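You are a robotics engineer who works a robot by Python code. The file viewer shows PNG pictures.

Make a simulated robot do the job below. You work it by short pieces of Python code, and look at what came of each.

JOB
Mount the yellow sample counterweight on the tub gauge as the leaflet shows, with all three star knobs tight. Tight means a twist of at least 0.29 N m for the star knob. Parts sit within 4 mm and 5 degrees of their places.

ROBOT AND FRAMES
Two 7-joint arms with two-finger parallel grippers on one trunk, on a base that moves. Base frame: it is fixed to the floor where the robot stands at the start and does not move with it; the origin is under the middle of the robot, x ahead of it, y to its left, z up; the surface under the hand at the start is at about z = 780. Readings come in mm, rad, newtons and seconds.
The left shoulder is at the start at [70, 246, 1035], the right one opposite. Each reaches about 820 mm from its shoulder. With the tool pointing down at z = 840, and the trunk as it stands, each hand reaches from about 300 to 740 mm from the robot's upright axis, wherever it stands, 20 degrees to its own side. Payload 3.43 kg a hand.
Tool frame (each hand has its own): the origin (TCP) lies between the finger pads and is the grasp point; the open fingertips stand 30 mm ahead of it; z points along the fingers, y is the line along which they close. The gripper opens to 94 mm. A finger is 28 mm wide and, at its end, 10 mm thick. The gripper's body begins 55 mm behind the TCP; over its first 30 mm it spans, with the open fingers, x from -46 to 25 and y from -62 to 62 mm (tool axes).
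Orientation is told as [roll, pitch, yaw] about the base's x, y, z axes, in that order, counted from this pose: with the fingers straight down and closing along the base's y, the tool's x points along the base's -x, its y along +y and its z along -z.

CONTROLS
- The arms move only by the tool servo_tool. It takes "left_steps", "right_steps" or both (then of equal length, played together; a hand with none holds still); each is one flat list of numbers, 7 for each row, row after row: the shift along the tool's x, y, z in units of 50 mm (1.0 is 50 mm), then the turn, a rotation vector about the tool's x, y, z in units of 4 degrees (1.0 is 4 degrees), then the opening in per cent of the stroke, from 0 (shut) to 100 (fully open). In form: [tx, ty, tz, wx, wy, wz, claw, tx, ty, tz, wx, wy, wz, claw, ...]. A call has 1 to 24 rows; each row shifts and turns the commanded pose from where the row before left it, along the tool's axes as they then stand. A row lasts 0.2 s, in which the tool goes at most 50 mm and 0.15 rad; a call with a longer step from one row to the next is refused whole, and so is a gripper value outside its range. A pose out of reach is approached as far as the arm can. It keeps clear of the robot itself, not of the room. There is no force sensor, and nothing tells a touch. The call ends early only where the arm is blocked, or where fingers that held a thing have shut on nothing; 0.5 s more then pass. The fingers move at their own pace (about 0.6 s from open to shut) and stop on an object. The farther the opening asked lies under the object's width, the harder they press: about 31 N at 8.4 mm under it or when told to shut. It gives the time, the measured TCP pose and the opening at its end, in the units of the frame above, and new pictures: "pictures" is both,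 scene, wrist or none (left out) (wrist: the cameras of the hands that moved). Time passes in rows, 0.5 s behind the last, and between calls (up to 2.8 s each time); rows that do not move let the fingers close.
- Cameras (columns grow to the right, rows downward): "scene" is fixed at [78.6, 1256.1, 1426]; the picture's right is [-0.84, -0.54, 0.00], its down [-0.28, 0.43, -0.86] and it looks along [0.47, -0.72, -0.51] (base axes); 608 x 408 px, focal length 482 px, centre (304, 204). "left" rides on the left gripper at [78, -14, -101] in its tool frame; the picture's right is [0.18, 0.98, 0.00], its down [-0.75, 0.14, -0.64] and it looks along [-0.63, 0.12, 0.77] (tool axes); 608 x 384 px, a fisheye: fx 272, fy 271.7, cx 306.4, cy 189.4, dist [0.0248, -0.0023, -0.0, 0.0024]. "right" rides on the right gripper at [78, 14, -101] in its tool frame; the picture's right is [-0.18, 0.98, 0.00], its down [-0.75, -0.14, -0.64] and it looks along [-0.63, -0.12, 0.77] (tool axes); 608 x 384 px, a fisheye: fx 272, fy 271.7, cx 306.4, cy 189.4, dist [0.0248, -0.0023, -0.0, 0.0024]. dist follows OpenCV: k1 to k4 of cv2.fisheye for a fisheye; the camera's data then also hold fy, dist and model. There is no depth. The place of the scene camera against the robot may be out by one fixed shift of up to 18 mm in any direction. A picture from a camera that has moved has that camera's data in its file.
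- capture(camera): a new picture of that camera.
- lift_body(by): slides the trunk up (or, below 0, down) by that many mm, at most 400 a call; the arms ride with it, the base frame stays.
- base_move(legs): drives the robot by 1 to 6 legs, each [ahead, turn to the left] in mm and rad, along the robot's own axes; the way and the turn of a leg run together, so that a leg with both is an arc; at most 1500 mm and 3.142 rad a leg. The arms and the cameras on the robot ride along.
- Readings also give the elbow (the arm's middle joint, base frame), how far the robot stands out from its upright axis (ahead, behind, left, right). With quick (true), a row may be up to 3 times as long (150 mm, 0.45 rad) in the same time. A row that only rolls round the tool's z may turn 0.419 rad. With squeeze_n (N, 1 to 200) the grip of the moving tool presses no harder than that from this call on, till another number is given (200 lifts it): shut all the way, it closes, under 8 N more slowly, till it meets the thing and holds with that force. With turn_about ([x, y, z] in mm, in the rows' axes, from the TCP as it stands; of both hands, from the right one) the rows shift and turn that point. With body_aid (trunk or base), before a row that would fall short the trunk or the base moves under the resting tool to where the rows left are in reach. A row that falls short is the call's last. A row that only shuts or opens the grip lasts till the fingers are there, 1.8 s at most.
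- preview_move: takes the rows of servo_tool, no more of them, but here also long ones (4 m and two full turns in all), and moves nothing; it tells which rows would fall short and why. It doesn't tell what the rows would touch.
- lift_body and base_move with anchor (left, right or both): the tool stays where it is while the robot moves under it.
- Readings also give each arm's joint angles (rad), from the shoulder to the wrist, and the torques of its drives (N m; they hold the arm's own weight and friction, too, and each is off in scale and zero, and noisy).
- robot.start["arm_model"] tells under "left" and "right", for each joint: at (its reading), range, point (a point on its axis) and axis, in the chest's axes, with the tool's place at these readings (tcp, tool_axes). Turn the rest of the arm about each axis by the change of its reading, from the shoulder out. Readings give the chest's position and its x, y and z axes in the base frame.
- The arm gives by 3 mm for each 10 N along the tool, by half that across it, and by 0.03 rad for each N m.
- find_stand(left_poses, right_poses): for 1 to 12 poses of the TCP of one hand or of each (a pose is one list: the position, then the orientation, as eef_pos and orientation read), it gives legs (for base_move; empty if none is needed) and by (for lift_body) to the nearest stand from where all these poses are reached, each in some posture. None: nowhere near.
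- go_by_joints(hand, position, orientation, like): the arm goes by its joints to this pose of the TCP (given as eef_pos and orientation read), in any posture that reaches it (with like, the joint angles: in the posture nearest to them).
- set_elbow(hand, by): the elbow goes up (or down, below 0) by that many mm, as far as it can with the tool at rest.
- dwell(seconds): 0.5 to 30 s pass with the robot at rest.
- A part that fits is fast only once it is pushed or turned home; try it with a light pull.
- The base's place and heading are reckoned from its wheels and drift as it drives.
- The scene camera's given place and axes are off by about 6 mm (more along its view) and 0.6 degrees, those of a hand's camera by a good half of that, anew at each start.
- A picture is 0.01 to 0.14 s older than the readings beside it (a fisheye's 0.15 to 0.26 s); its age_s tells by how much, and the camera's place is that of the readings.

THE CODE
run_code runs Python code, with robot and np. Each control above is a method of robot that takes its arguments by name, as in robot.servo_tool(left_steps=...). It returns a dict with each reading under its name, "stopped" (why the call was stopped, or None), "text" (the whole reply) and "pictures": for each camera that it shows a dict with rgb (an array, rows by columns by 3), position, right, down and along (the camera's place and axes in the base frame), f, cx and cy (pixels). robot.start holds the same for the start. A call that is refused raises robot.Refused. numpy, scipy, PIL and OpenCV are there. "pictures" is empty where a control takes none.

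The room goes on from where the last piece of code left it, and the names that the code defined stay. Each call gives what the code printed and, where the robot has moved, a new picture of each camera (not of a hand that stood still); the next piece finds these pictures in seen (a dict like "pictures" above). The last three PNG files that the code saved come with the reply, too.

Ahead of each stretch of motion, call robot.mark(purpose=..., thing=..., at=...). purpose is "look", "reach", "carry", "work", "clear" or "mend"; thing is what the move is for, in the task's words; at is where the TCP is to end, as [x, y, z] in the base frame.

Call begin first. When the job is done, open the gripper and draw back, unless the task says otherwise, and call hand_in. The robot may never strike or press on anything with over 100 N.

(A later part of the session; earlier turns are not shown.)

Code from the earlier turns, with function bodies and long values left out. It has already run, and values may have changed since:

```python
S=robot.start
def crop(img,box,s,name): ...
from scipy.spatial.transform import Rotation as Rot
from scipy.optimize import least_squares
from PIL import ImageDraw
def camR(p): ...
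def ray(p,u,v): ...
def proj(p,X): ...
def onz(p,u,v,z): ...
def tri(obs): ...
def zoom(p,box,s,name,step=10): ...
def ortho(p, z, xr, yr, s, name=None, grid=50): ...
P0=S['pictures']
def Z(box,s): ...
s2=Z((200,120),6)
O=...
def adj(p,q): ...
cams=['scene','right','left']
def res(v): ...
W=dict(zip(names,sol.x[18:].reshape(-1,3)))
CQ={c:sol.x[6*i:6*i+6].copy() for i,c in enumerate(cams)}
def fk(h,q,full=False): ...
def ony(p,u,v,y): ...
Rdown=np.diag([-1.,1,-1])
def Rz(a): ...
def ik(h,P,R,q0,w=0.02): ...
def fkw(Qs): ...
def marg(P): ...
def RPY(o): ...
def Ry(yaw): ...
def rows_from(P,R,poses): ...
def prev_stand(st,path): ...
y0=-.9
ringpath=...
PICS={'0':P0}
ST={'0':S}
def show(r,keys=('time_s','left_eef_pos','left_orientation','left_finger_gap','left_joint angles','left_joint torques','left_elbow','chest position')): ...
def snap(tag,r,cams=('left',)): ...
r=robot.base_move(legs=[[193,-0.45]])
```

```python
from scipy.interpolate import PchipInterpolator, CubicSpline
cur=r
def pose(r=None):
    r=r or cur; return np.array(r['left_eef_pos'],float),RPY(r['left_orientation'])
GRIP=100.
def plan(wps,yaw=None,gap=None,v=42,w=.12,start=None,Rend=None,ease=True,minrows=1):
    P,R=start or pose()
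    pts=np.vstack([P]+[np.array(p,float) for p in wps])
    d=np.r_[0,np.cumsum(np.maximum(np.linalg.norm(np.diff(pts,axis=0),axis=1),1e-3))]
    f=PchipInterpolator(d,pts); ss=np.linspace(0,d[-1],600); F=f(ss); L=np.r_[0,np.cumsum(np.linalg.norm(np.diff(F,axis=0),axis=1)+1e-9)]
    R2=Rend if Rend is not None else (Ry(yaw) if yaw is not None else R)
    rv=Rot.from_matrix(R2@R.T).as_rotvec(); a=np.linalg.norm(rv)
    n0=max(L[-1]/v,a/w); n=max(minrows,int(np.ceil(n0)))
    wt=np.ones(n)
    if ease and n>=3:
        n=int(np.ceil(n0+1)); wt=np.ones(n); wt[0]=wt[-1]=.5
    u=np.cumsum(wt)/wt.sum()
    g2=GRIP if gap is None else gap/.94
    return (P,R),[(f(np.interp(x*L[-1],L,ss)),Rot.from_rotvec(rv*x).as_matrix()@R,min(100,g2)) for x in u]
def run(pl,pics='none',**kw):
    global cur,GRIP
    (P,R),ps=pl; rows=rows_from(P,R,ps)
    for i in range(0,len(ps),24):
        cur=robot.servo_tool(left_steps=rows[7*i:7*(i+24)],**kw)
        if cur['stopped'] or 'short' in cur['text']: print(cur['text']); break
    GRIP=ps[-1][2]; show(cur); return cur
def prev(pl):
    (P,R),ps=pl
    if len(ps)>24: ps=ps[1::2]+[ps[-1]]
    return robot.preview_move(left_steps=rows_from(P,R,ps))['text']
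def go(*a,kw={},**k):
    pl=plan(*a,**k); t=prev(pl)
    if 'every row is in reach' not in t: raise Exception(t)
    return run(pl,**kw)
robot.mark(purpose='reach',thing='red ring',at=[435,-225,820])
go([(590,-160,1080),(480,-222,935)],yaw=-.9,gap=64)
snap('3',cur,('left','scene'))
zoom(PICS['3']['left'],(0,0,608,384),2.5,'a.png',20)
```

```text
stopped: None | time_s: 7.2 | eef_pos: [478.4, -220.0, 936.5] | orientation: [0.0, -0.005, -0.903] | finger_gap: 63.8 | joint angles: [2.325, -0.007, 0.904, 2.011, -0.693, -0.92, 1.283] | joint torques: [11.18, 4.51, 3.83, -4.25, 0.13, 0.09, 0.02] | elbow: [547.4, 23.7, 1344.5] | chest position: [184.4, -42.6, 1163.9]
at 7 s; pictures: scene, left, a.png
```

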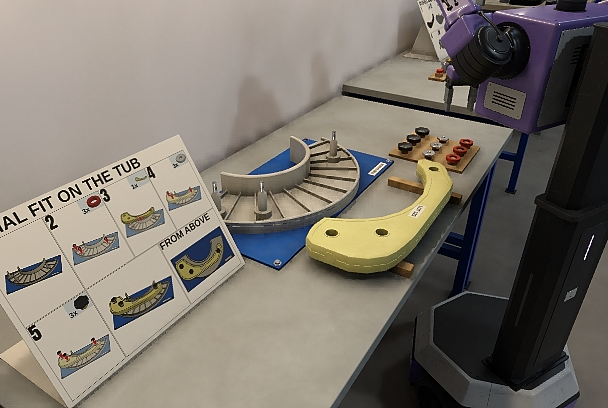

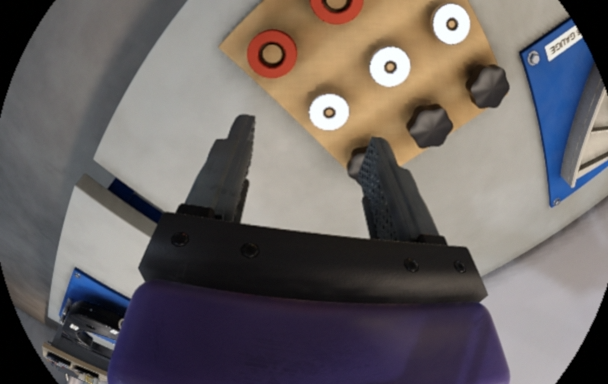

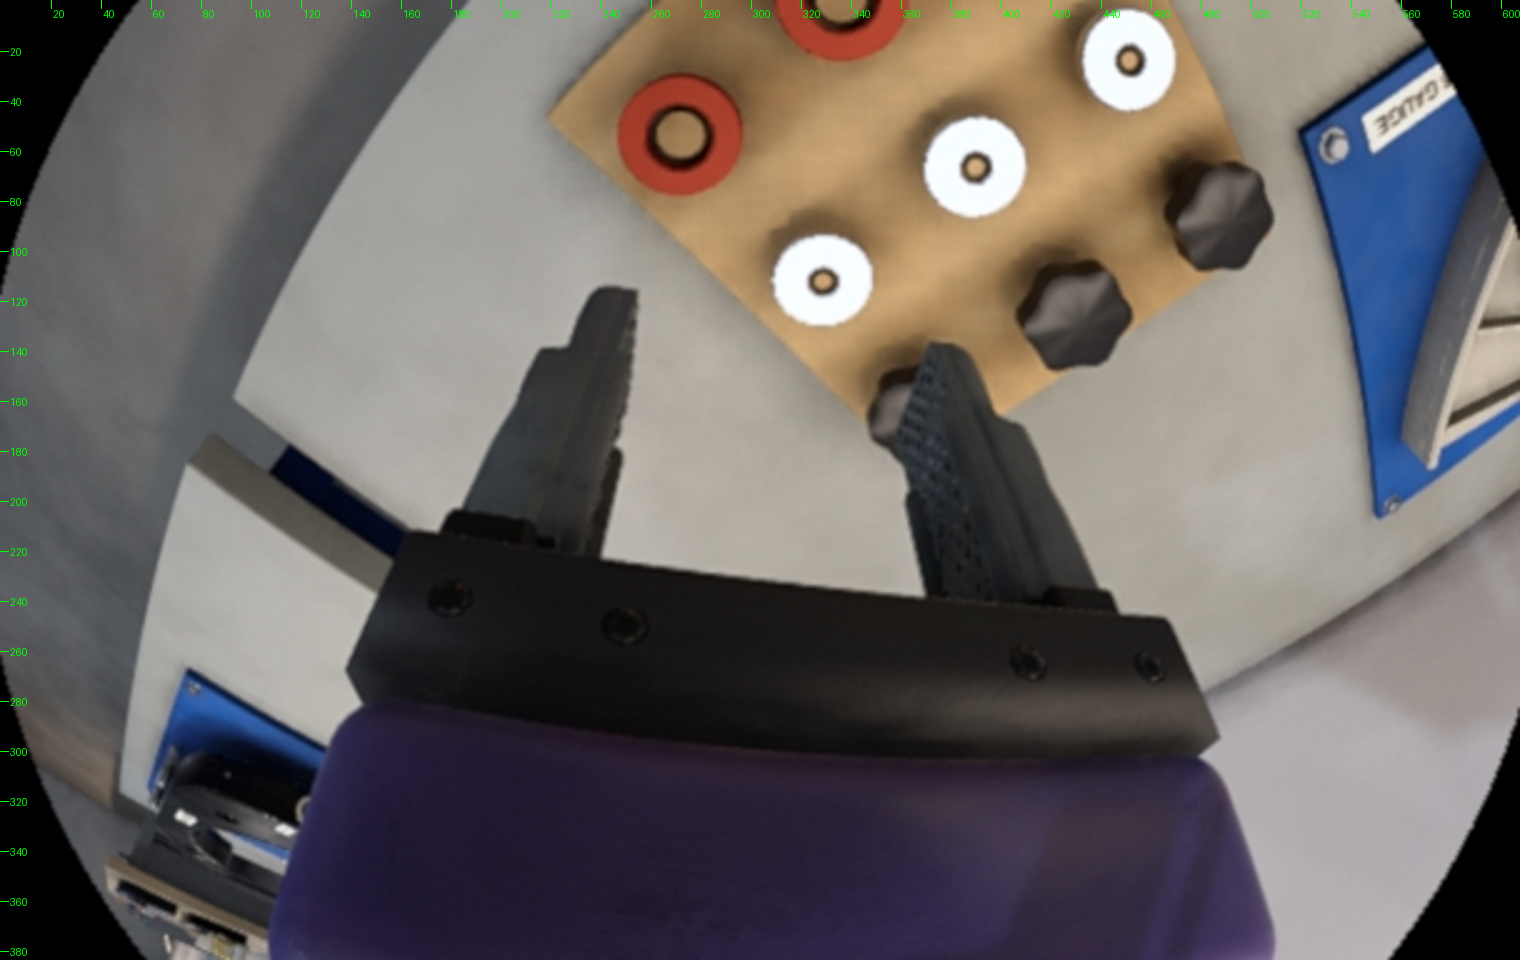

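```python
from scipy.ndimage import map_coordinates, gaussian_filter1d
for t in PICS:
    P,R=pose(ST[t]); p=PICS[t]['left']; print(t,R.T@(p['position']-P),(R.T@camR(p)).T.round(4).tolist())
def chan(p,kind):
    a=p['rgb'].astype(float)
    return {'red':a[...,0]*.6-a[...,1],'gray':a.mean(2),'blue':a[...,2],'R':a[...,0],'G':a[...,1],'yel':(a[...,0]+a[...,1])/2-a[...,2]}[kind]
def circ(p,C,r,kind,sign,win=4,angs=None,it=3,tol=.35):
    # sign=+1: brighter inside
    I=chan(p,kind); C=np.array(C,float); A=np.radians(np.arange(0,360,5.)) if angs is None else np.radians(angs)
    for k in range(it):
        rr=np.arange(max(r-win,.5),r+win,.1); D=np.stack([np.cos(A),np.sin(A),0*A],-1)
        uv=proj(p,C+D[:,None]*rr[None,:,None]); val=map_coordinates(I,[uv[...,1],uv[...,0]],order=3,mode='nearest')
        g=-sign*gaussian_filter1d(val,3,axis=1,order=1); j=g.argmax(1); st=g.max(1)
        ins=((uv[...,0]>1)&(uv[...,0]<606)&(uv[...,1]>1)).all(1); ok=ins&(st>.35*np.median(st[ins]))&(j>1)&(j<len(rr)-2)
        E=(C+D*rr[j][:,None])[ok]
        s=least_squares(lambda v:np.hypot(E[:,0]-v[0],E[:,1]-v[1])-v[2],[C[0],C[1],r],loss='cauchy',f_scale=tol)
        C[:2]=s.x[:2]; r=s.x[2]; win=max(win*.6,1.5)
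    return dict(C=C,r=r,uv=proj(p,C),rms=np.median(np.abs(s.fun)),n=len(E),E=proj(p,E[np.abs(s.fun)<2*tol]))
def L(t): return adj(PICS[t]['left'],CQ['left'])
for t in ('0','1','3'):
    p=L(t)
    for n in ['ring1','ring2','ring3','wash1','wash2','wash3']:
        u,v=proj(p,W[n])
        if v<12: continue
        c=circ(p,W[n],21 if 'ring' in n else 19,'red' if 'ring' in n else 'blue',1,win=8,it=4)
        print(t,n,c['C'],c['C']-W[n],round(c['r'],2),round(c['rms'],2),c['n'])
ortho(L('3'),800,(390,630),(-270,-30),5,'a.png',grid=20)
zoom(PICS['1']['left'],(60,0,520,230),3.4,'b.png',20)
zoom(PICS['2']['left'],(330,0,608,140),5.5,'c.png',10)
```

```text
0 [ 78.41 -14.92 -99.52] [[0.1832, 0.9831, -0.0008], [-0.7526, 0.1397, -0.6435], [-0.6324, 0.1185, 0.7655]]
1 [ 77.42 -16.32 -99.92] [[0.1838, 0.983, 0.0003], [-0.7534, 0.1411, -0.6422], [-0.6313, 0.1179, 0.7666]]
2 [  77.04  -15.78 -100.35] [[0.1844, 0.9828, -0.0007], [-0.7527, 0.1408, -0.6432], [-0.632, 0.1191, 0.7657]]
3 [ 76.64 -15.45 -99.88] [[0.1852, 0.9826, -0.0004], [-0.7549, 0.1419, -0.6403], [-0.6291, 0.1189, 0.7682]]
0 ring1 [432.06 -81.37 801.54] [-0.06  1.25  0.  ] 22.74 0.49 72
0 ring2 [ 433.39 -152.44  801.53] [-0.51  1.26  0.  ] 22.84 0.75 72
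0 ring3 [ 435.65 -226.05  801.5 ] [ 0.19 -1.23  0.  ] 21.44 0.31 53
0 wash1 [508.23 -81.59 798.73] [ 0.25 -0.35  0.  ] 19.16 0.19 72
0 wash2 [ 510.28 -152.86  798.67] [ 0.57 -0.64  0.  ] 19.13 0.26 72
0 wash3 [ 511.89 -224.67  798.63] [ 0.37 -1.43  0.  ] 18.96 0.32 72
1 ring1 [432.22 -82.05 801.54] [0.1  0.58 0.  ] 22.45 0.39 72
1 ring2 [ 434.03 -152.6   801.53] [0.13 1.1  0.  ] 22.64 0.6 72
1 ring3 [ 436.2 -223.2  801.5] [0.73 1.62 0.  ] 23.0 0.49 72
1 wash1 [508.61 -82.18 798.73] [ 0.63 -0.94  0.  ] 19.23 0.27 72
1 wash2 [ 510.29 -153.16  798.67] [ 0.59 -0.93  0.  ] 19.26 0.33 72
1 wash3 [ 512.2  -224.37  798.63] [ 0.68 -1.13  0.  ] 19.27 0.28 72
3 ring3 [ 436.05 -222.51  801.5 ] [0.58 2.32 0.  ] 21.67 0.23 72
3 wash1 [510.6  -78.87 798.73] [2.62 2.37 0.  ] 18.79 0.08 72
3 wash2 [ 511.6  -150.31  798.67] [1.89 1.91 0.  ] 18.85 0.13 72
3 wash3 [ 512.49 -221.75  798.63] [0.97 1.49 0.  ] 19.0 0.11 72
at 7 s; pictures: a.png, b.png, c.png
```

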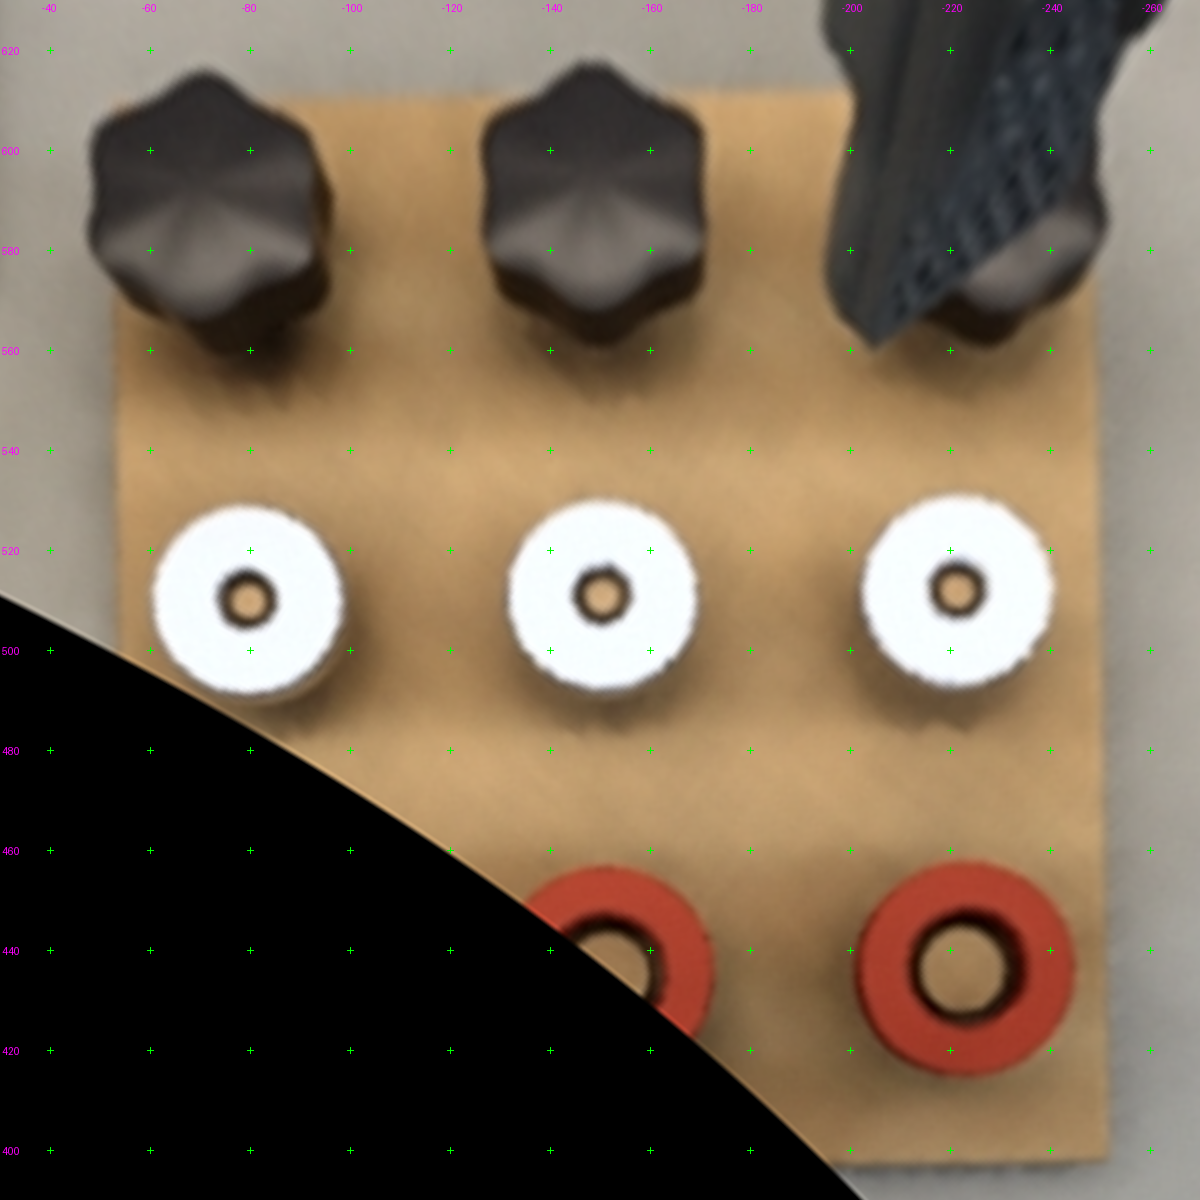

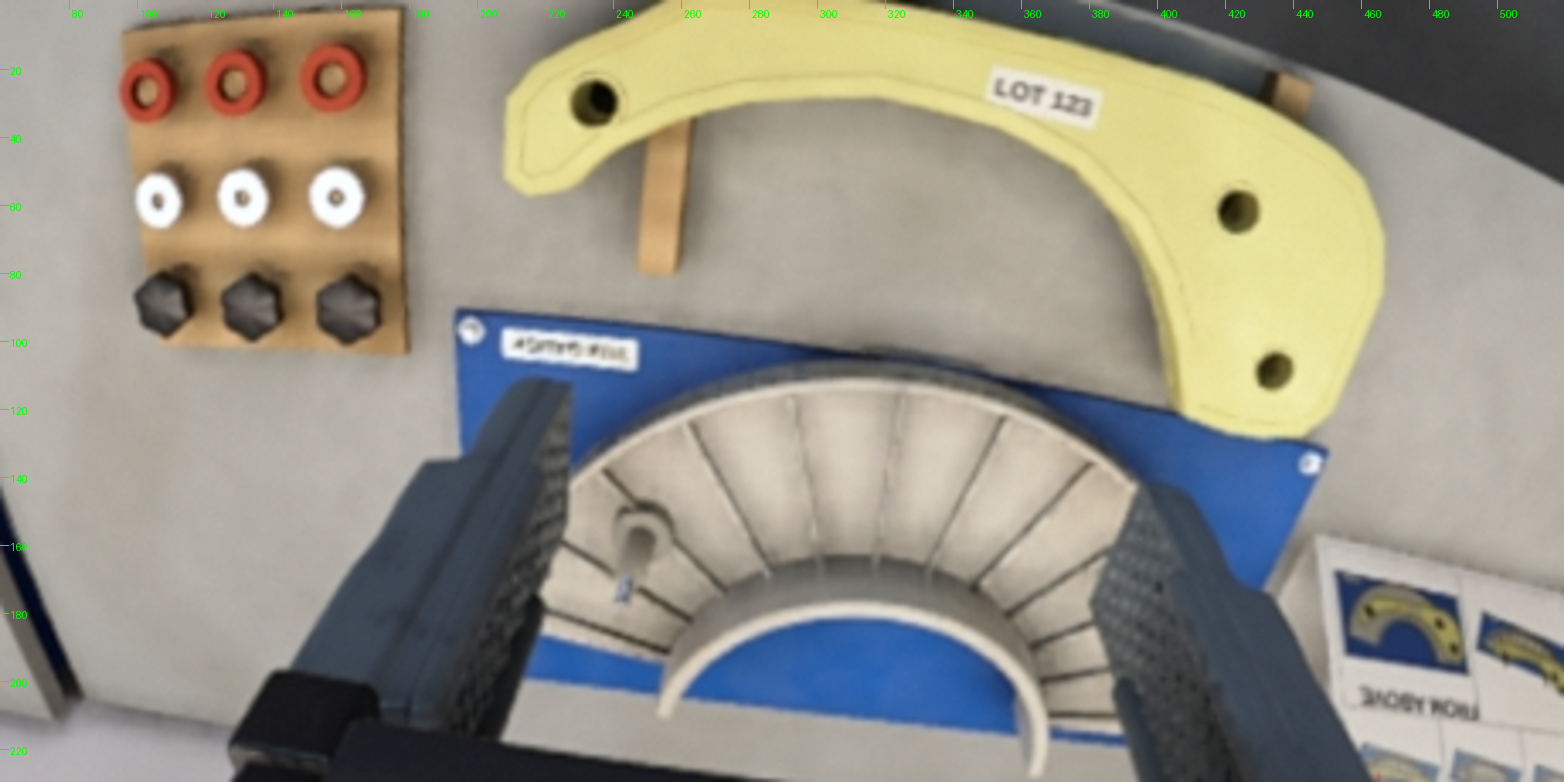

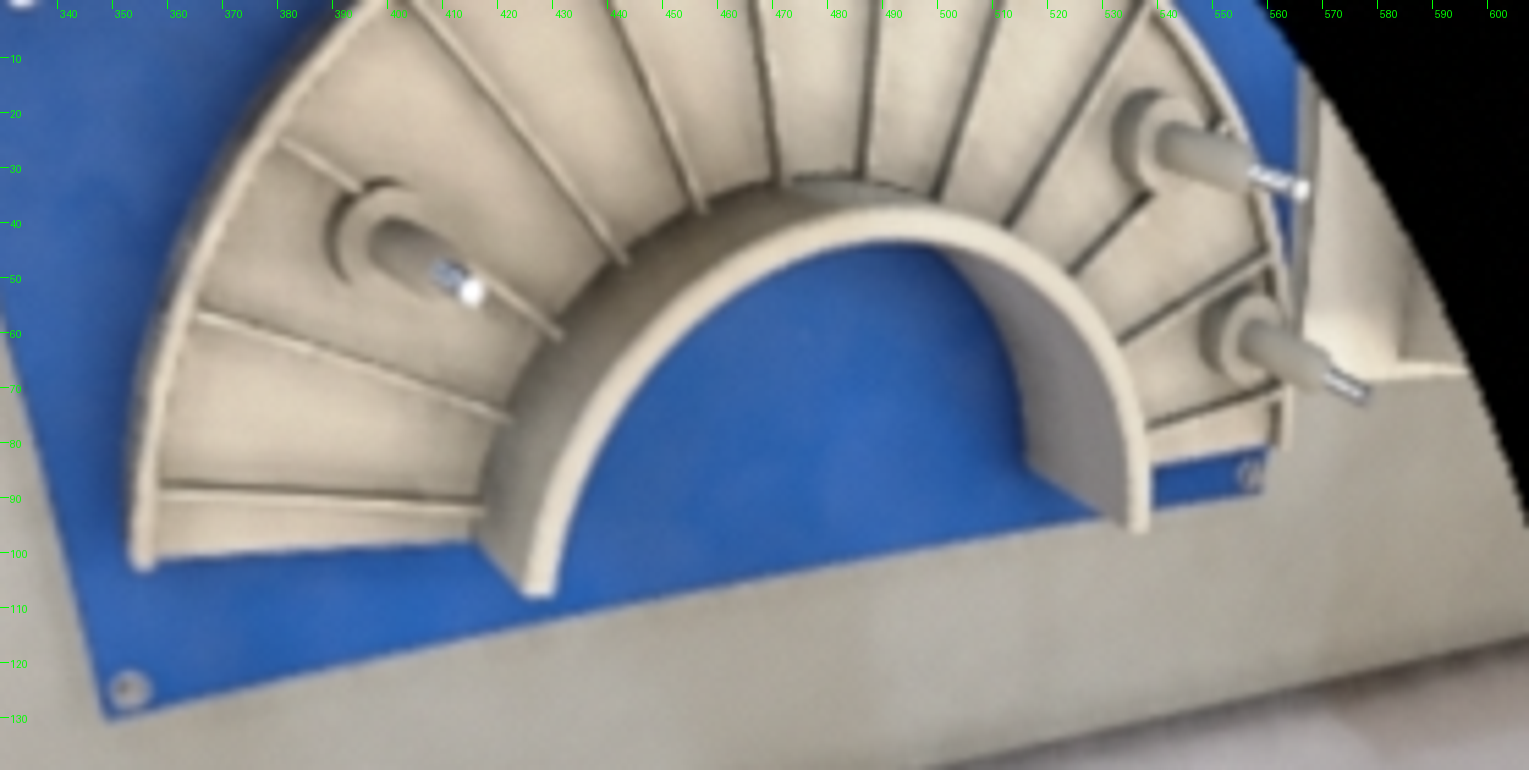

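```python
go([(445,-222.5,885),(436,-222.5,852)],yaw=-.9,gap=64,v=35)
snap('4',cur,('left','scene'))
def handeye():
    ps=[];Rs=[]
    for t in PICS:
        if 'left' not in PICS[t]: continue
        P,R=pose(ST[t]); p=PICS[t]['left']; ps.append(R.T@(p['position']-P)); Rs.append(R.T@camR(p))
    return np.mean(ps,0),Rot.from_matrix(Rs).mean().as_matrix(),np.std(ps,0)
HP,HR,sd=handeye(); print(HP,sd)
def T(t):
    p=dict(PICS[t]['left']); p['position']=HP; p['right'],p['down'],p['along']=HR.T; return adj(p,CQ['left'])
def tool(t):
    p=adj(PICS[t]['left'],np.zeros(6)); R=camR(p)@HR.T; return p['position']-R@HP,R
def over(p,box,s,polys,name,step=10):
    im=zoom(p,box,s,None,step); d=ImageDraw.Draw(im)
    for i,X in enumerate(polys):
        uv=(proj(p,np.array(X,float))-box[:2]+.5)*s; d.line([tuple(x) for x in uv],fill=[(0,255,0),(0,255,255),(255,0,255),(255,255,0)][i%4])
    im.save(name)
def ring3d(C,r): a=np.linspace(0,2*np.pi,60); return np.array(C)+r*np.c_[np.cos(a),np.sin(a),0*a]
g=cur['left_finger_gap']/2
over(T('4'),(190,70,440,250),6,[[(14,s*g,-20),(14,s*g,30),(-14,s*g,30),(-14,s*g,-20)] for s in(1,-1)],'a.png')
p=L('4'); print(tool('4')[0])
for n in ['ring3','wash2','wash3']:
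    c=circ(p,W[n],21 if 'ring' in n else 19,'red' if 'ring' in n else 'blue',1,win=6,it=4); print(n,c['C'],c['r'],c['rms'],c['n'])
ortho(p,802,(390,550),(-270,-110),6,'b.png',grid=20)
```

```text
stopped: None | time_s: 8.6 | eef_pos: [434.2, -222.0, 852.1] | orientation: [0.0, 0.0, -0.9] | finger_gap: 63.8 | joint angles: [2.215, -0.265, 0.817, 1.967, -0.869, -0.679, 1.424] | joint torques: [10.57, 5.17, 3.68, -3.29, 0.12, -0.09, -0.02] | elbow: [520.9, -46.2, 1310.9] | chest position: [184.3, -42.4, 1164.6]
[  76.86  -15.64 -100.03] [1.2  0.46 0.35]
[ 435.67 -223.43  852.58]
ring3 [ 439.76 -224.45  801.5 ] 22.107858285365246 0.16002335581219285 63
wash2 [ 513.97 -150.22  798.67] 20.85898025064079 0.6338161363210837 62
wash3 [ 518.71 -222.07  798.63] 20.157398165201403 0.34040170159330785 51
at 9 s; pictures: scene, left, a.png, b.png
```

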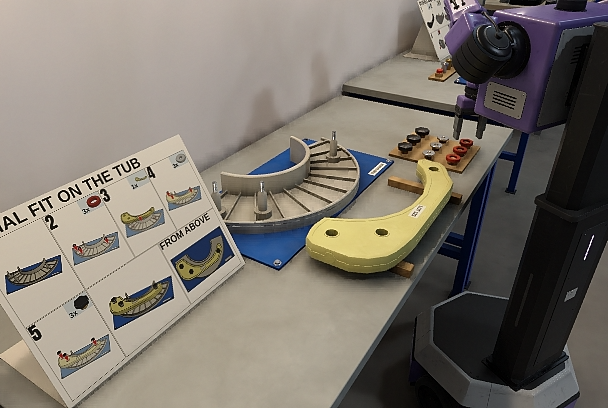

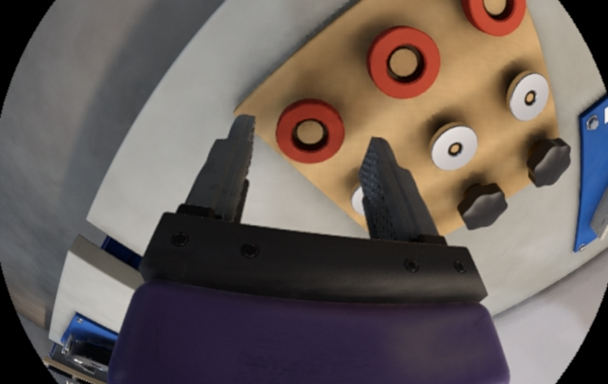

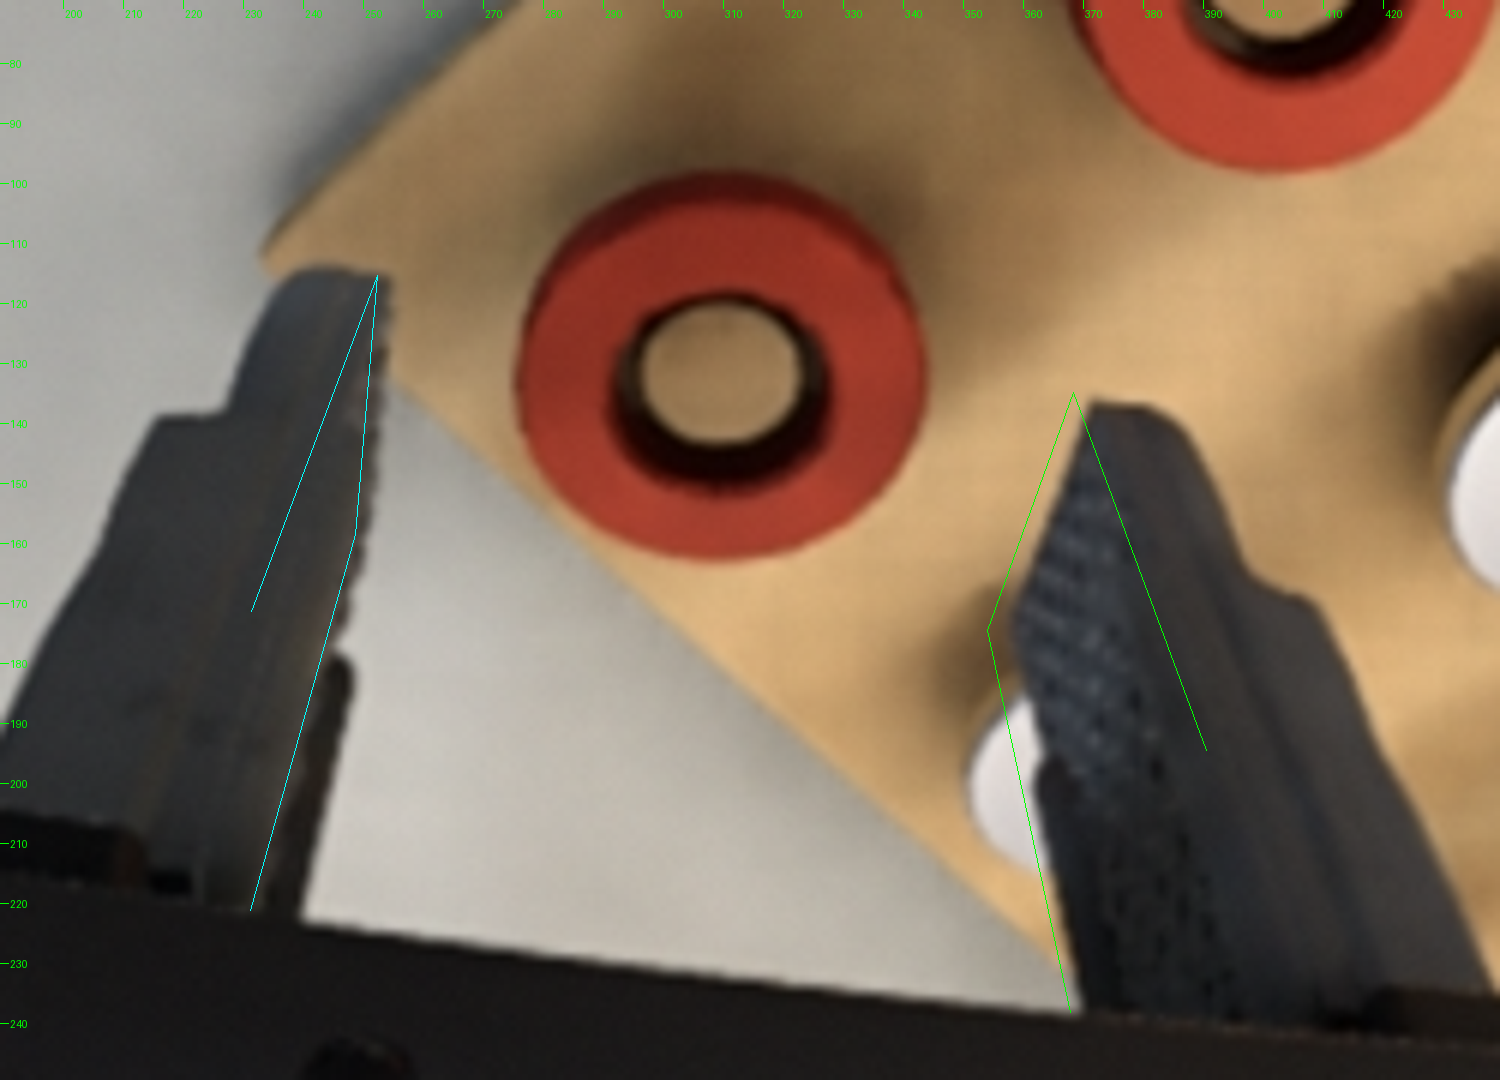

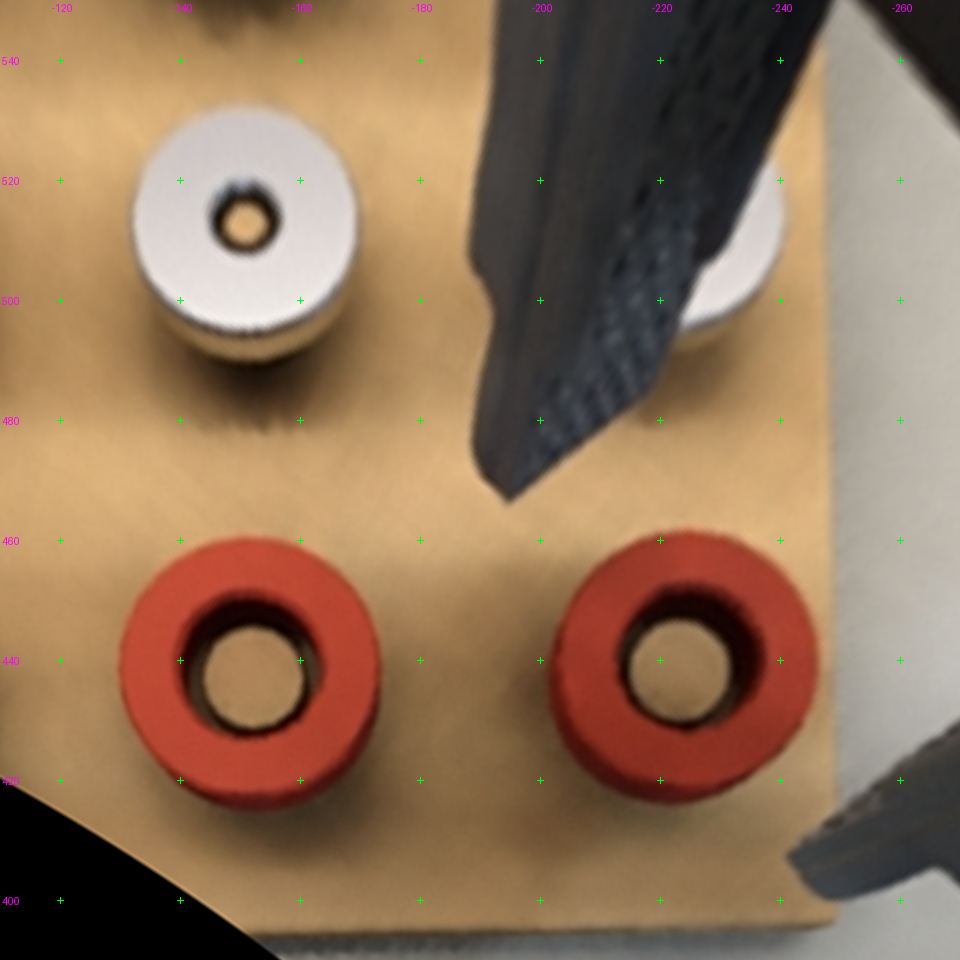

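```python
OBS=[]  # (name, tag, cam, u, v, sigma)
for n in O:
    for c,uv in O[n].items(): OBS.append((n,'0',c,*uv,.45))
def add(n,t,uv,s=.3,c='left'): 
    global OBS
    OBS=[o for o in OBS if o[:3]!=(n,t,c)]+[(n,t,c,float(uv[0]),float(uv[1]),s)]
for t,ns in {'3':['ring3'],'4':['ring3','ring2']}.items():
    for n in ns:
        c0=circ(L(t),W[n],21,'red',1,win=6,it=4); c=circ(L(t),c0['C'],12,'R',-1,win=2.5,it=4); print(t,n,c['C'],c['r'],c['rms']); add(n,t,c['uv'])
for t,ns in {'1':['wash1','wash2','wash3'],'3':['wash1','wash2','wash3'],'4':['wash1','wash2']}.items():
    for n in ns:
        c=circ(L(t),W[n]+([6,1,0] if t=='4' else 0),19,'blue',1,win=4,it=4); print(t,n,c['C'],c['r'],c['rms']); add(n,t,c['uv'])
for t in '01':
  for n in ['hA','hB','hC']:
    c=circ(L(t),W[n],13,'G',-1,win=4,it=4); print(t,n,c['C'],c['r'],c['rms']); add(n,t,c['uv'])
z=Z((60,0),3.4); add('tipA','1',z(623,597),.6); add('scr1','1',z(471,330),.5); add('scr2','1',z(1310,463),.5); add('wall','1',z(1036,776),.7)
add('tipA','0',s2(804,70),.5,'scene')
z=Z((330,0),5.5); add('tipA','2',z(471,291),.4); add('tipB','2',z(1300,188),.4); add('tipC','2',z(1366,395),.6); add('wall','2',z(1136,531),.5)
z=Z((0,0),2.5); add('scr1','3',z(1335,146),.7); add('tc2','3',z(547,118),.7)
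add('tc2','4',Z((190,70),6)(259,263),.7)
W['tipA']=np.array([719,136,892.])
FING=[((14,31.9,30),(371.3,136.3)),((-14,31.9,30),(358,174.5)),((14,-31.9,30),(255,115.8)),((14,-47.05,30),(227.7,112.2)),((14,47.05,30),(395.4,141.1)),((-14,47.05,30),(380.2,176.3))]
LEVEL=[['ring1','ring2','ring3'],['wash1','wash2','wash3'],['knob1','knob2','knob3'],['tc1','tc2','tc3'],['hA','hB','hC','lab1','lab2','lab3','wc'],['scr1','scr2'],['tipA','tipB','tipC'],['baseA','baseB','baseC'],['rA','rB','rC']]
VERT=[('tipB','baseB'),('shA','baseA'),('tipA','baseA'),('tipC','baseC')]
PQ={}; BQ=np.zeros(3)
def cam(t,c='left',CQ_=None,PQ_=None,BQ_=None):
    CQ_=CQ_ or CQ; PQ_=PQ if PQ_ is None else PQ_; b=BQ if BQ_ is None else BQ_
    p=adj(PICS[t][c],CQ_[c]+PQ_.get((t,c),np.zeros(6)))
    if t in('0','1') and c!='scene':
        R=Rz(b[2]); p['position']=R@p['position']+[b[0],b[1],0]
        for k in('right','down','along'): p[k]=R@p[k]
    return p
def BA(verbose=True,sp=.5):
    global PQ,BQ
    ns=sorted({o[0] for o in OBS}); vs=sorted({o[1:3] for o in OBS}); vp=[v for v in vs if v[1]!='scene']
    grp={v:[o for o in OBS if o[1:3]==v] for v in vs}
    def unpack(x):
        return {c:x[6*i:6*i+6] for i,c in enumerate(cams)},{v:x[21+6*i:27+6*i] for i,v in enumerate(vp)},x[18:21],dict(zip(ns,x[21+6*len(vp):].reshape(-1,3)))
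    pt=dict(PICS['4']['left']); pt['position']=HP; pt['right'],pt['down'],pt['along']=HR.T
    def f(x):
        C,Pq,b,D=unpack(x); r=[]
        for v,os in grp.items():
            p=cam(*v,C,Pq,b); a=np.array([o[3:] for o in os]); r.append(((proj(p,[D[o[0]] for o in os])-a[:,:2])/a[:,2:]).ravel())
        r.append(C['scene']/[10,10,10,.008,.008,.008])
        for c in('left','right'): r.append(C[c]/[2,2,2.5,.005,.005,.005])
        for v in vp: r.append(Pq[v]/[sp,sp,sp,.0012,.0012,.0012])
        r.append(b/[4,4,.01])
        r.append(((proj(adj(pt,C['left']),[a for a,_ in FING])-[u for _,u in FING])/.9).ravel())
        for g in LEVEL:
            z=np.array([D[n][2] for n in g if n in D])
            if len(z)>1: r.append((z-z.mean())/.2)
        for a,b2 in VERT:
            if a in D and b2 in D: r.append((D[a]-D[b2])[:2]/.15)
        for a,b2 in('AB','BC','AC'): r.append([(np.linalg.norm(D['h'+a]-D['h'+b2])-np.linalg.norm(D['tip'+a]-D['tip'+b2]))/.4])
        return np.concatenate(r)
    x0=np.concatenate([CQ[c] for c in cams]+[BQ]+[PQ.get(v,np.zeros(6)) for v in vp]+[W[n] for n in ns])
    s=least_squares(f,x0,x_scale='jac',loss='soft_l1',f_scale=2,max_nfev=25)
    C,PQ,BQ,D=unpack(s.x); CQ.update(C); W.update(D)
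    print('cost',round(s.cost,1),'n',len(s.fun)-len(s.x),'left',CQ['left']*[1,1,1,57.3,57.3,57.3],'base',BQ*[1,1,57.3])
    if verbose:
        for n in ns:
            if n[:3] not in('lab','bat'): print(n,W[n],end=' | ')
        print()
    for o in OBS:
        e=proj(cam(*o[1:3]),W[o[0]])-o[3:5]
        if np.linalg.norm(e)>2.5*o[5]: print('  big',o[:3],e)
BA()
for v in PQ: print(v,PQ[v]*[1,1,1,1e3,1e3,1e3])
print(proj(T('4'),[a for a,_ in FING])-[u for _,u in FING])
P,R=tool('4'); X=onz(L('4'),*proj(cam('4'),W['ring3']),W['ring3'][2]); print(X,R.T@(X-P))
C=W['ring3']
over(cam('4'),(260,85,360,175),12,[ring3d(C,21.5),ring3d(C-[0,0,8],21.5),ring3d(C,11.5)],'a.png')
C=W['wash2']
over(cam('4'),(415,105,495,185),12,[ring3d(C,18.5),ring3d(C-[0,0,3],18.5),ring3d(C,5.5)],'b.png')
```

```text
3 ring3 [ 436.46 -223.13  801.5 ] 11.642206374110593 0.10527566706401803
4 ring3 [ 440.72 -225.22  801.5 ] 12.333654118778618 0.2122132994923165
4 ring2 [ 438.92 -151.52  801.53] 11.72340884307077 0.10066330183689143
1 wash1 [508.61 -82.19 798.73] 19.22089220798245 0.2765062165372676
1 wash2 [ 510.31 -153.13  798.67] 19.25540825677801 0.3183254933981239
1 wash3 [ 512.22 -224.37  798.63] 19.271712939807635 0.290312262737606
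3 wash1 [510.6  -78.88 798.73] 18.788970678822768 0.09834619447016912
3 wash2 [ 511.58 -150.32  798.67] 18.8624673024128 0.10212194183150025
3 wash3 [ 512.5  -221.76  798.63] 19.004875174743432 0.10136831664507007
4 wash1 [515.38 -77.43 798.73] 18.986462509763584 0.10387226575031328
4 wash2 [ 516.63 -150.28  798.67] 18.965206025310188 0.10324741762887157
0 hA [435.23  89.77 833.55] 13.1358611922062 0.11413489562496437
0 hB [420.32 448.11 833.62] 13.12592328966385 0.10095689264312124
0 hC [508.54 510.47 833.68] 12.939116208052562 0.10358880302326234
1 hA [435.78  88.64 833.55] 12.765731743499748 0.11421644019654398
1 hB [420.83 446.88 833.62] 12.859054317982283 0.19846548749894044
1 hC [508.65 508.91 833.68] 12.571833641324146 0.19121480348304498
cost 48.0 n 163 left [-1.37  0.06 -1.12 -0.14  0.13  0.13] base [ 3.61  1.67 -0.48]
baseA [721.61 130.05 819.87] | baseB [710.18 484.97 819.87] | hA [438.65  87.17 837.68] | hB [427.44 442.07 837.68] | hC [515.33 502.63 837.7 ] | knob1 [582.43 -76.47 810.63] | knob2 [ 583.89 -151.23  810.64] | knob3 [ 583.77 -227.21  810.63] | ring1 [433.75 -83.04 807.  ] | ring2 [ 434.71 -153.24  806.99] | ring3 [ 435.97 -223.71  807.04] | scr1 [600.05   1.84 786.01] | scr2 [591.56 594.02 786.  ] | shA [721.6  130.03 868.24] | tc1 [393.74 -48.76 785.16] | tc2 [ 397.   -258.36  785.23] | tc3 [621.65 -45.73 785.18] | tipA [721.62 130.05 894.33] | tipB [710.18 484.97 894.39] | tipC [798.21 545.37 894.34] | wall [865.07 447.13 859.47] | wash1 [508.65 -82.17 804.01] | wash2 [ 509.55 -152.26  803.98] | wash3 [ 510.48 -222.39  803.98] | wc [558.9  455.75 837.55] | 
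  big ('tipA', '1', 'left') [-0.71  1.57]
('0', 'left') [-0.14  0.31 -0.3  -0.45 -0.6  -0.73]
('0', 'right') [ 0.08 -0.    0.01  0.11  0.17  0.04]
('1', 'left') [ 0.08 -0.14  0.13  0.03  0.17  0.64]
('2', 'left') [ 0.05 -0.26 -0.3   0.9   0.84 -0.03]
('3', 'left') [ 0.11  1.04  0.18 -1.14  0.42 -0.46]
('4', 'left') [-0.08 -0.84  0.21  0.57 -0.53  0.61]
[[ 0.05 -0.97]
 [-1.03  0.29]
 [ 0.61 -0.01]
 [ 0.01 -0.  ]
 [ 0.41 -0.66]
 [-0.49  2.17]]
[ 436.84 -224.24  807.04] [-1.37  0.3  45.54]
at 9 s; pictures: a.png, b.png
```

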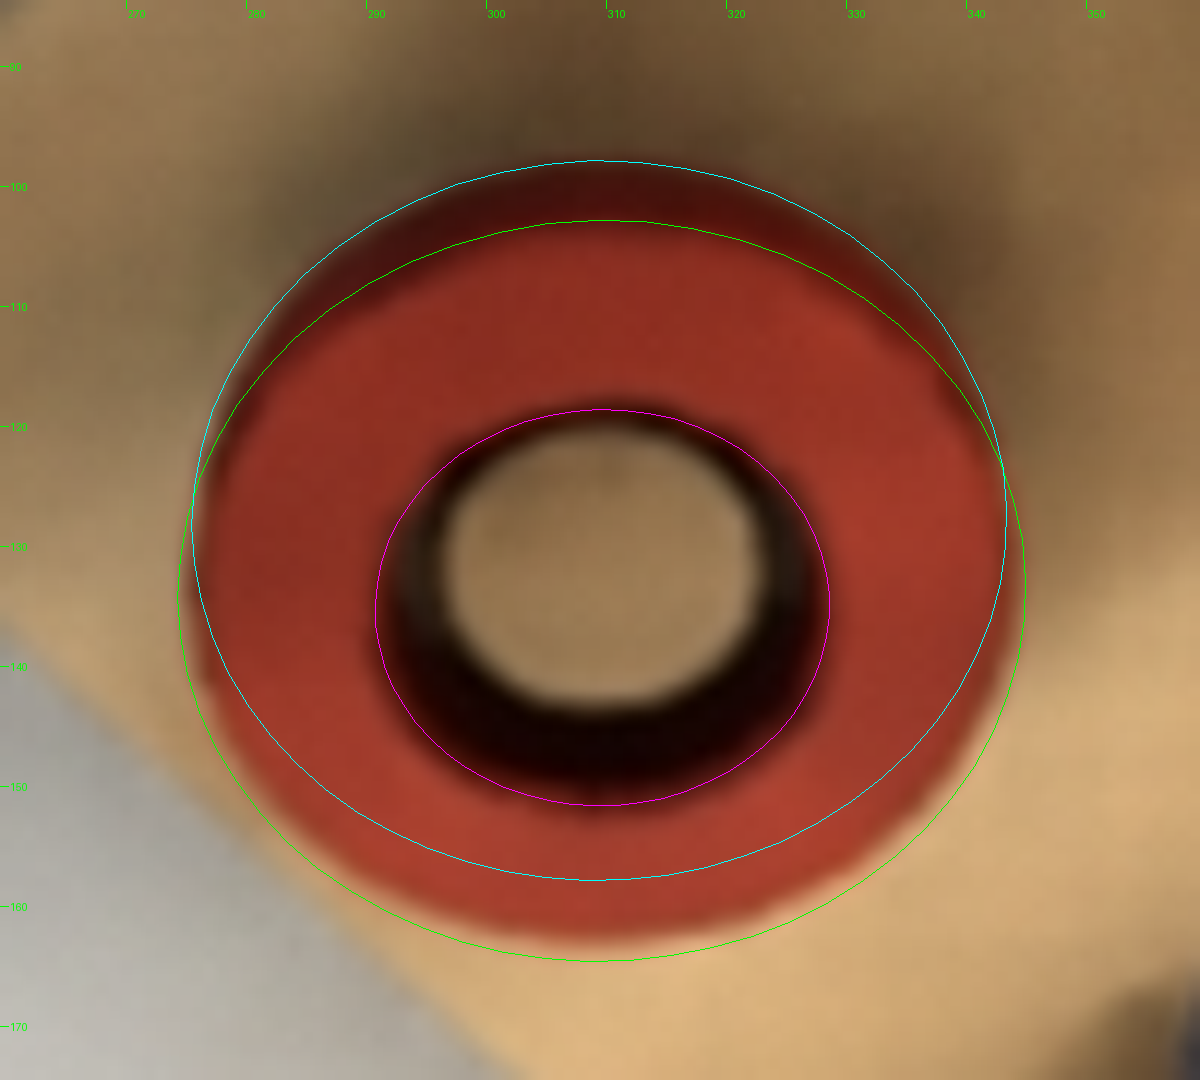

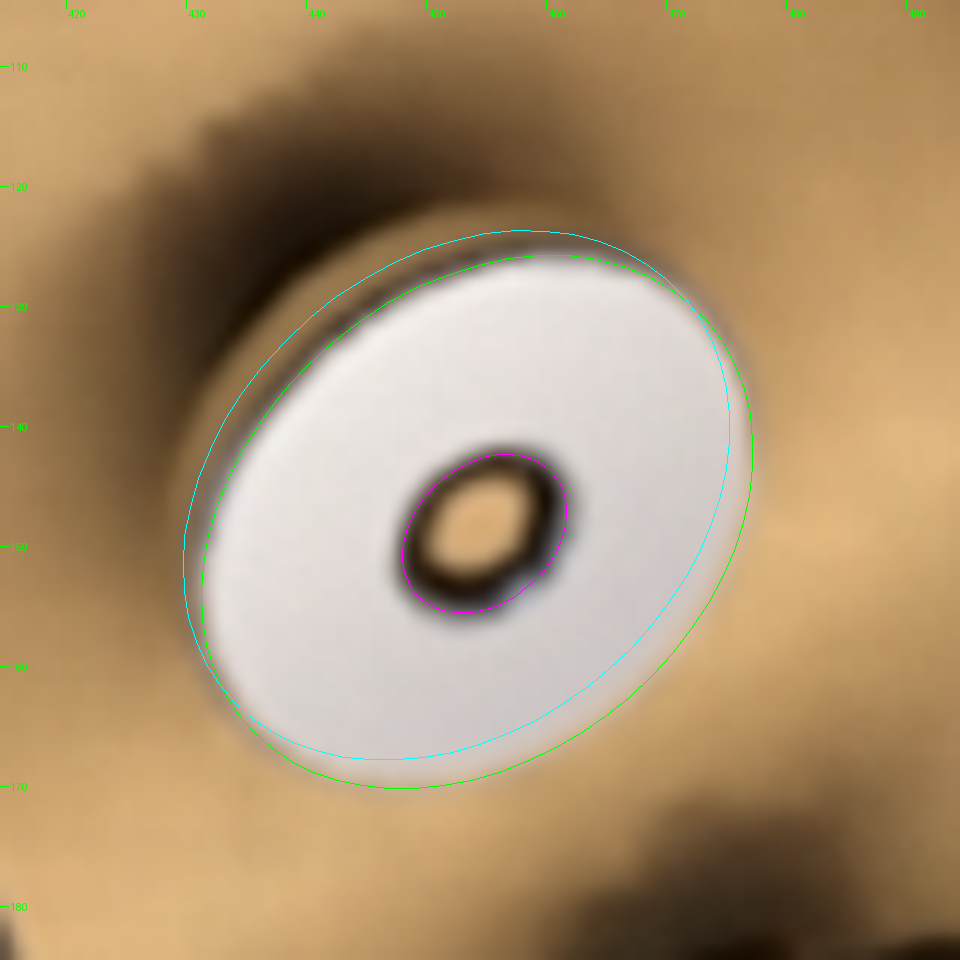

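```python
def rel(d,n=1,gap=None,hold=0,w=(0,0,0),**kw):
    # shift d (mm) and turn w (rad) in tool axes, in n rows
    global cur,GRIP
    rows=(list(np.array(d)/50/n)+list(np.array(w)/np.radians(4)/n)+[GRIP])*n if n else []
    if gap is not None:
        GRIP=min(100,gap/.94); rows+=[0]*6+[GRIP]
    rows+=([0]*6+[GRIP])*hold
    cur=robot.servo_tool(left_steps=[float(x) for x in rows],**kw); show(cur)
    if cur['stopped'] or 'short' in cur['text']: print(cur['text'])
    return cur
robot.mark(purpose='reach',thing='red ring',at=[436.5,-224,828.5])
rel((-1.3,.3,24),2,gap=0,squeeze_n=18)
snap('5',cur)
def held(t,z,r,kind,sign,C=(0,0),**k):
    c=circ(T(t),[C[0],C[1],z],r,kind,sign,**k); print('held',c['C'],round(c['r'],2),round(c['rms'],2),c['n']); return c
print(tool('5')[0]); c=held('5',21.5,11.6,'R',-1,win=3)
over(T('5'),(230,80,390,230),7,[ring3d(c['C'],c['r']),ring3d(c['C'],20.7),ring3d(c['C']+[0,0,8],20.7)],'a.png')
```

```text
stopped: None | time_s: 10.8 | eef_pos: [436.3, -223.9, 827.4] | orientation: [-0.004, 0.002, -0.9] | finger_gap: 40.7 | joint angles: [2.11, -0.264, 0.792, 1.93, -0.988, -0.689, 1.494] | joint torques: [11.16, 4.29, 4.26, -2.87, 0.17, -0.1, 0.04] | elbow: [532.7, -52.3, 1287.7] | chest position: [184.4, -42.2, 1164.7]
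[ 437.14 -222.62  827.66]
held [ 0.16  0.56 21.5 ] 11.55 0.18 72
at 11 s; pictures: scene, left, a.png
```

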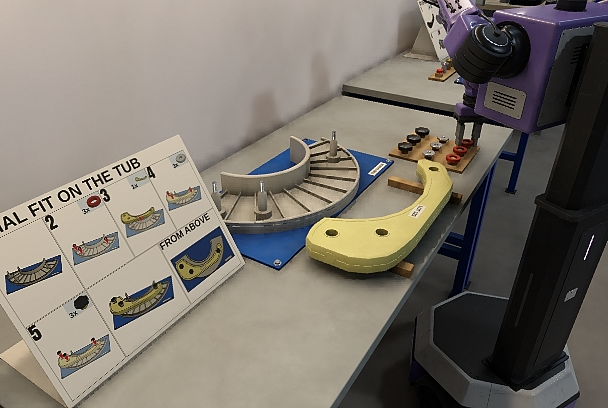

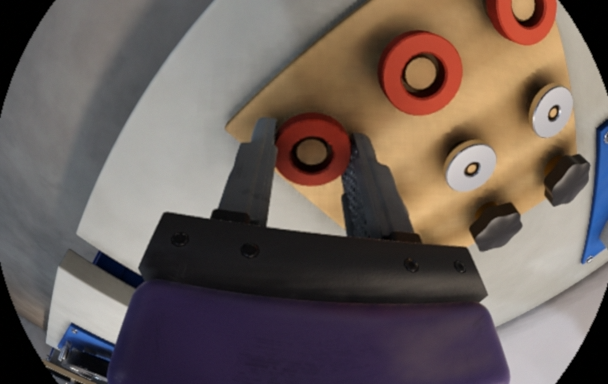

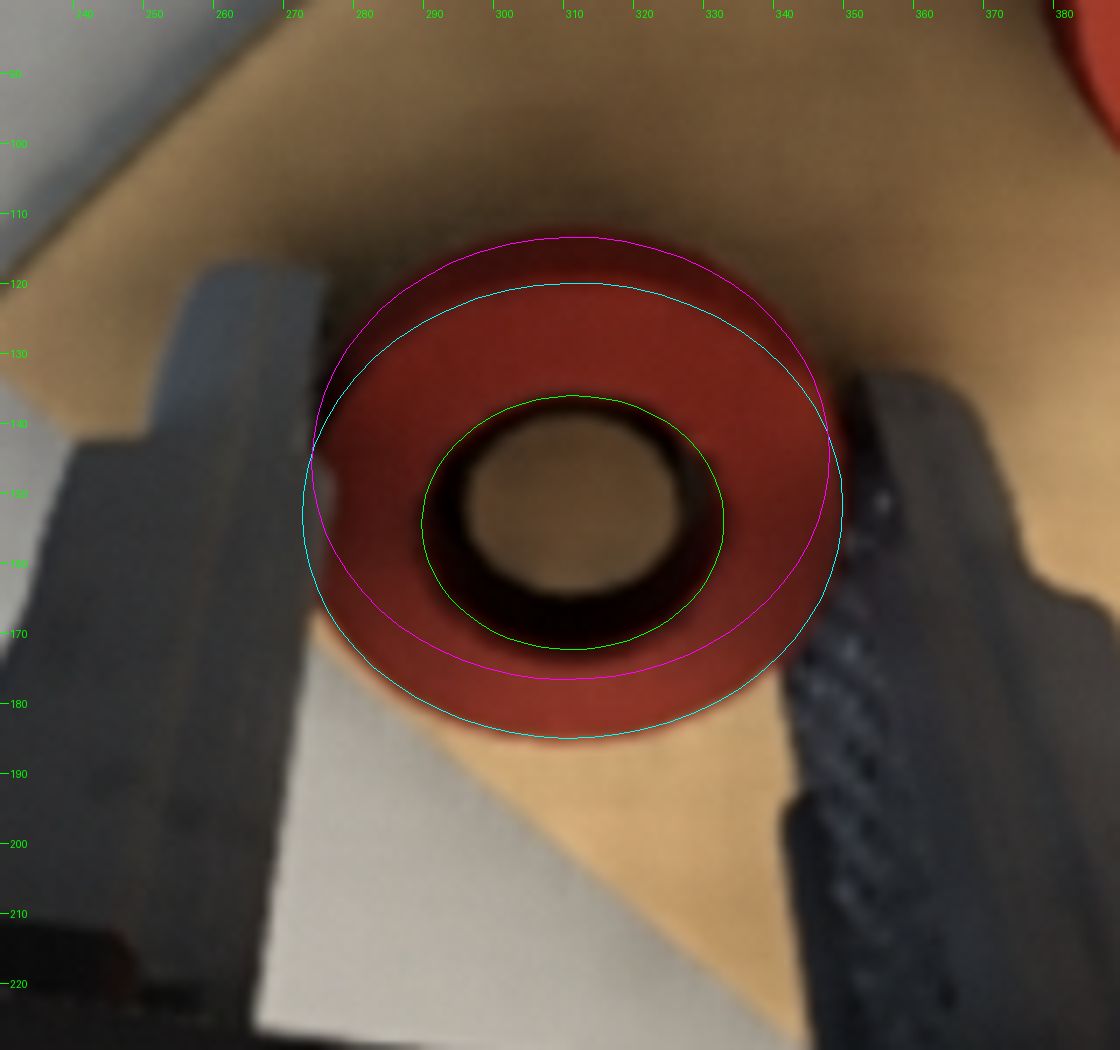

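```python
def see_tray(t,ns):
    for n in ns:
        if 'ring' in n: c=circ(L(t),W[n],11.6,'R',-1,win=3,it=4)
        else: c=circ(L(t),W[n],18.2,'blue',1,win=3,it=4)
        print(t,n,c['C'],round(c['r'],2),round(c['rms'],2),c['n']); add(n,t,c['uv'])
see_tray('5',['ring2','wash1','wash2'])
robot.mark(purpose='carry',thing='red ring onto the right post of the tub gauge',at=[721.6,130,849])
P,_=pose()
go([P+[0,0,22],P+[25,12,55],(640,-70,935),(715,72,948)],yaw=-.25)
snap('6',cur,('left','scene'))
c=held('6',21,11.6,'R',-1,win=3)
def post(C): C=np.array(C); return [ring3d(C,4),ring3d(C-[0,0,26],4),ring3d(C-[0,0,32],10),ring3d(C-[0,0,74.5],10),ring3d(C-[0,0,74.5],20)]
over(L('6'),(250,40,520,230),5.5,post(W['tipA']),'a.png')
```

```text
5 ring2 [ 436.23 -151.73  806.99] 11.35 0.09 72
5 wash1 [510.08 -80.55 804.01] 18.27 0.1 71
5 wash2 [ 511.33 -150.65  803.98] 18.34 0.1 71
stopped: None | time_s: 14.0 | eef_pos: [714.0, 72.4, 949.7] | orientation: [0.005, -0.005, -0.246] | finger_gap: 40.7 | joint angles: [2.74, 0.862, 0.079, 2.101, -0.836, -1.094, 1.08] | joint torques: [10.79, -7.58, 5.47, -3.33, -0.02, 0.1, 0.05] | elbow: [545.8, 295.3, 1326.7] | chest position: [184.2, -42.5, 1164.5]
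held [ 0.68  0.43 21.  ] 12.96 0.11 61
at 14 s; pictures: scene, left, a.png
```

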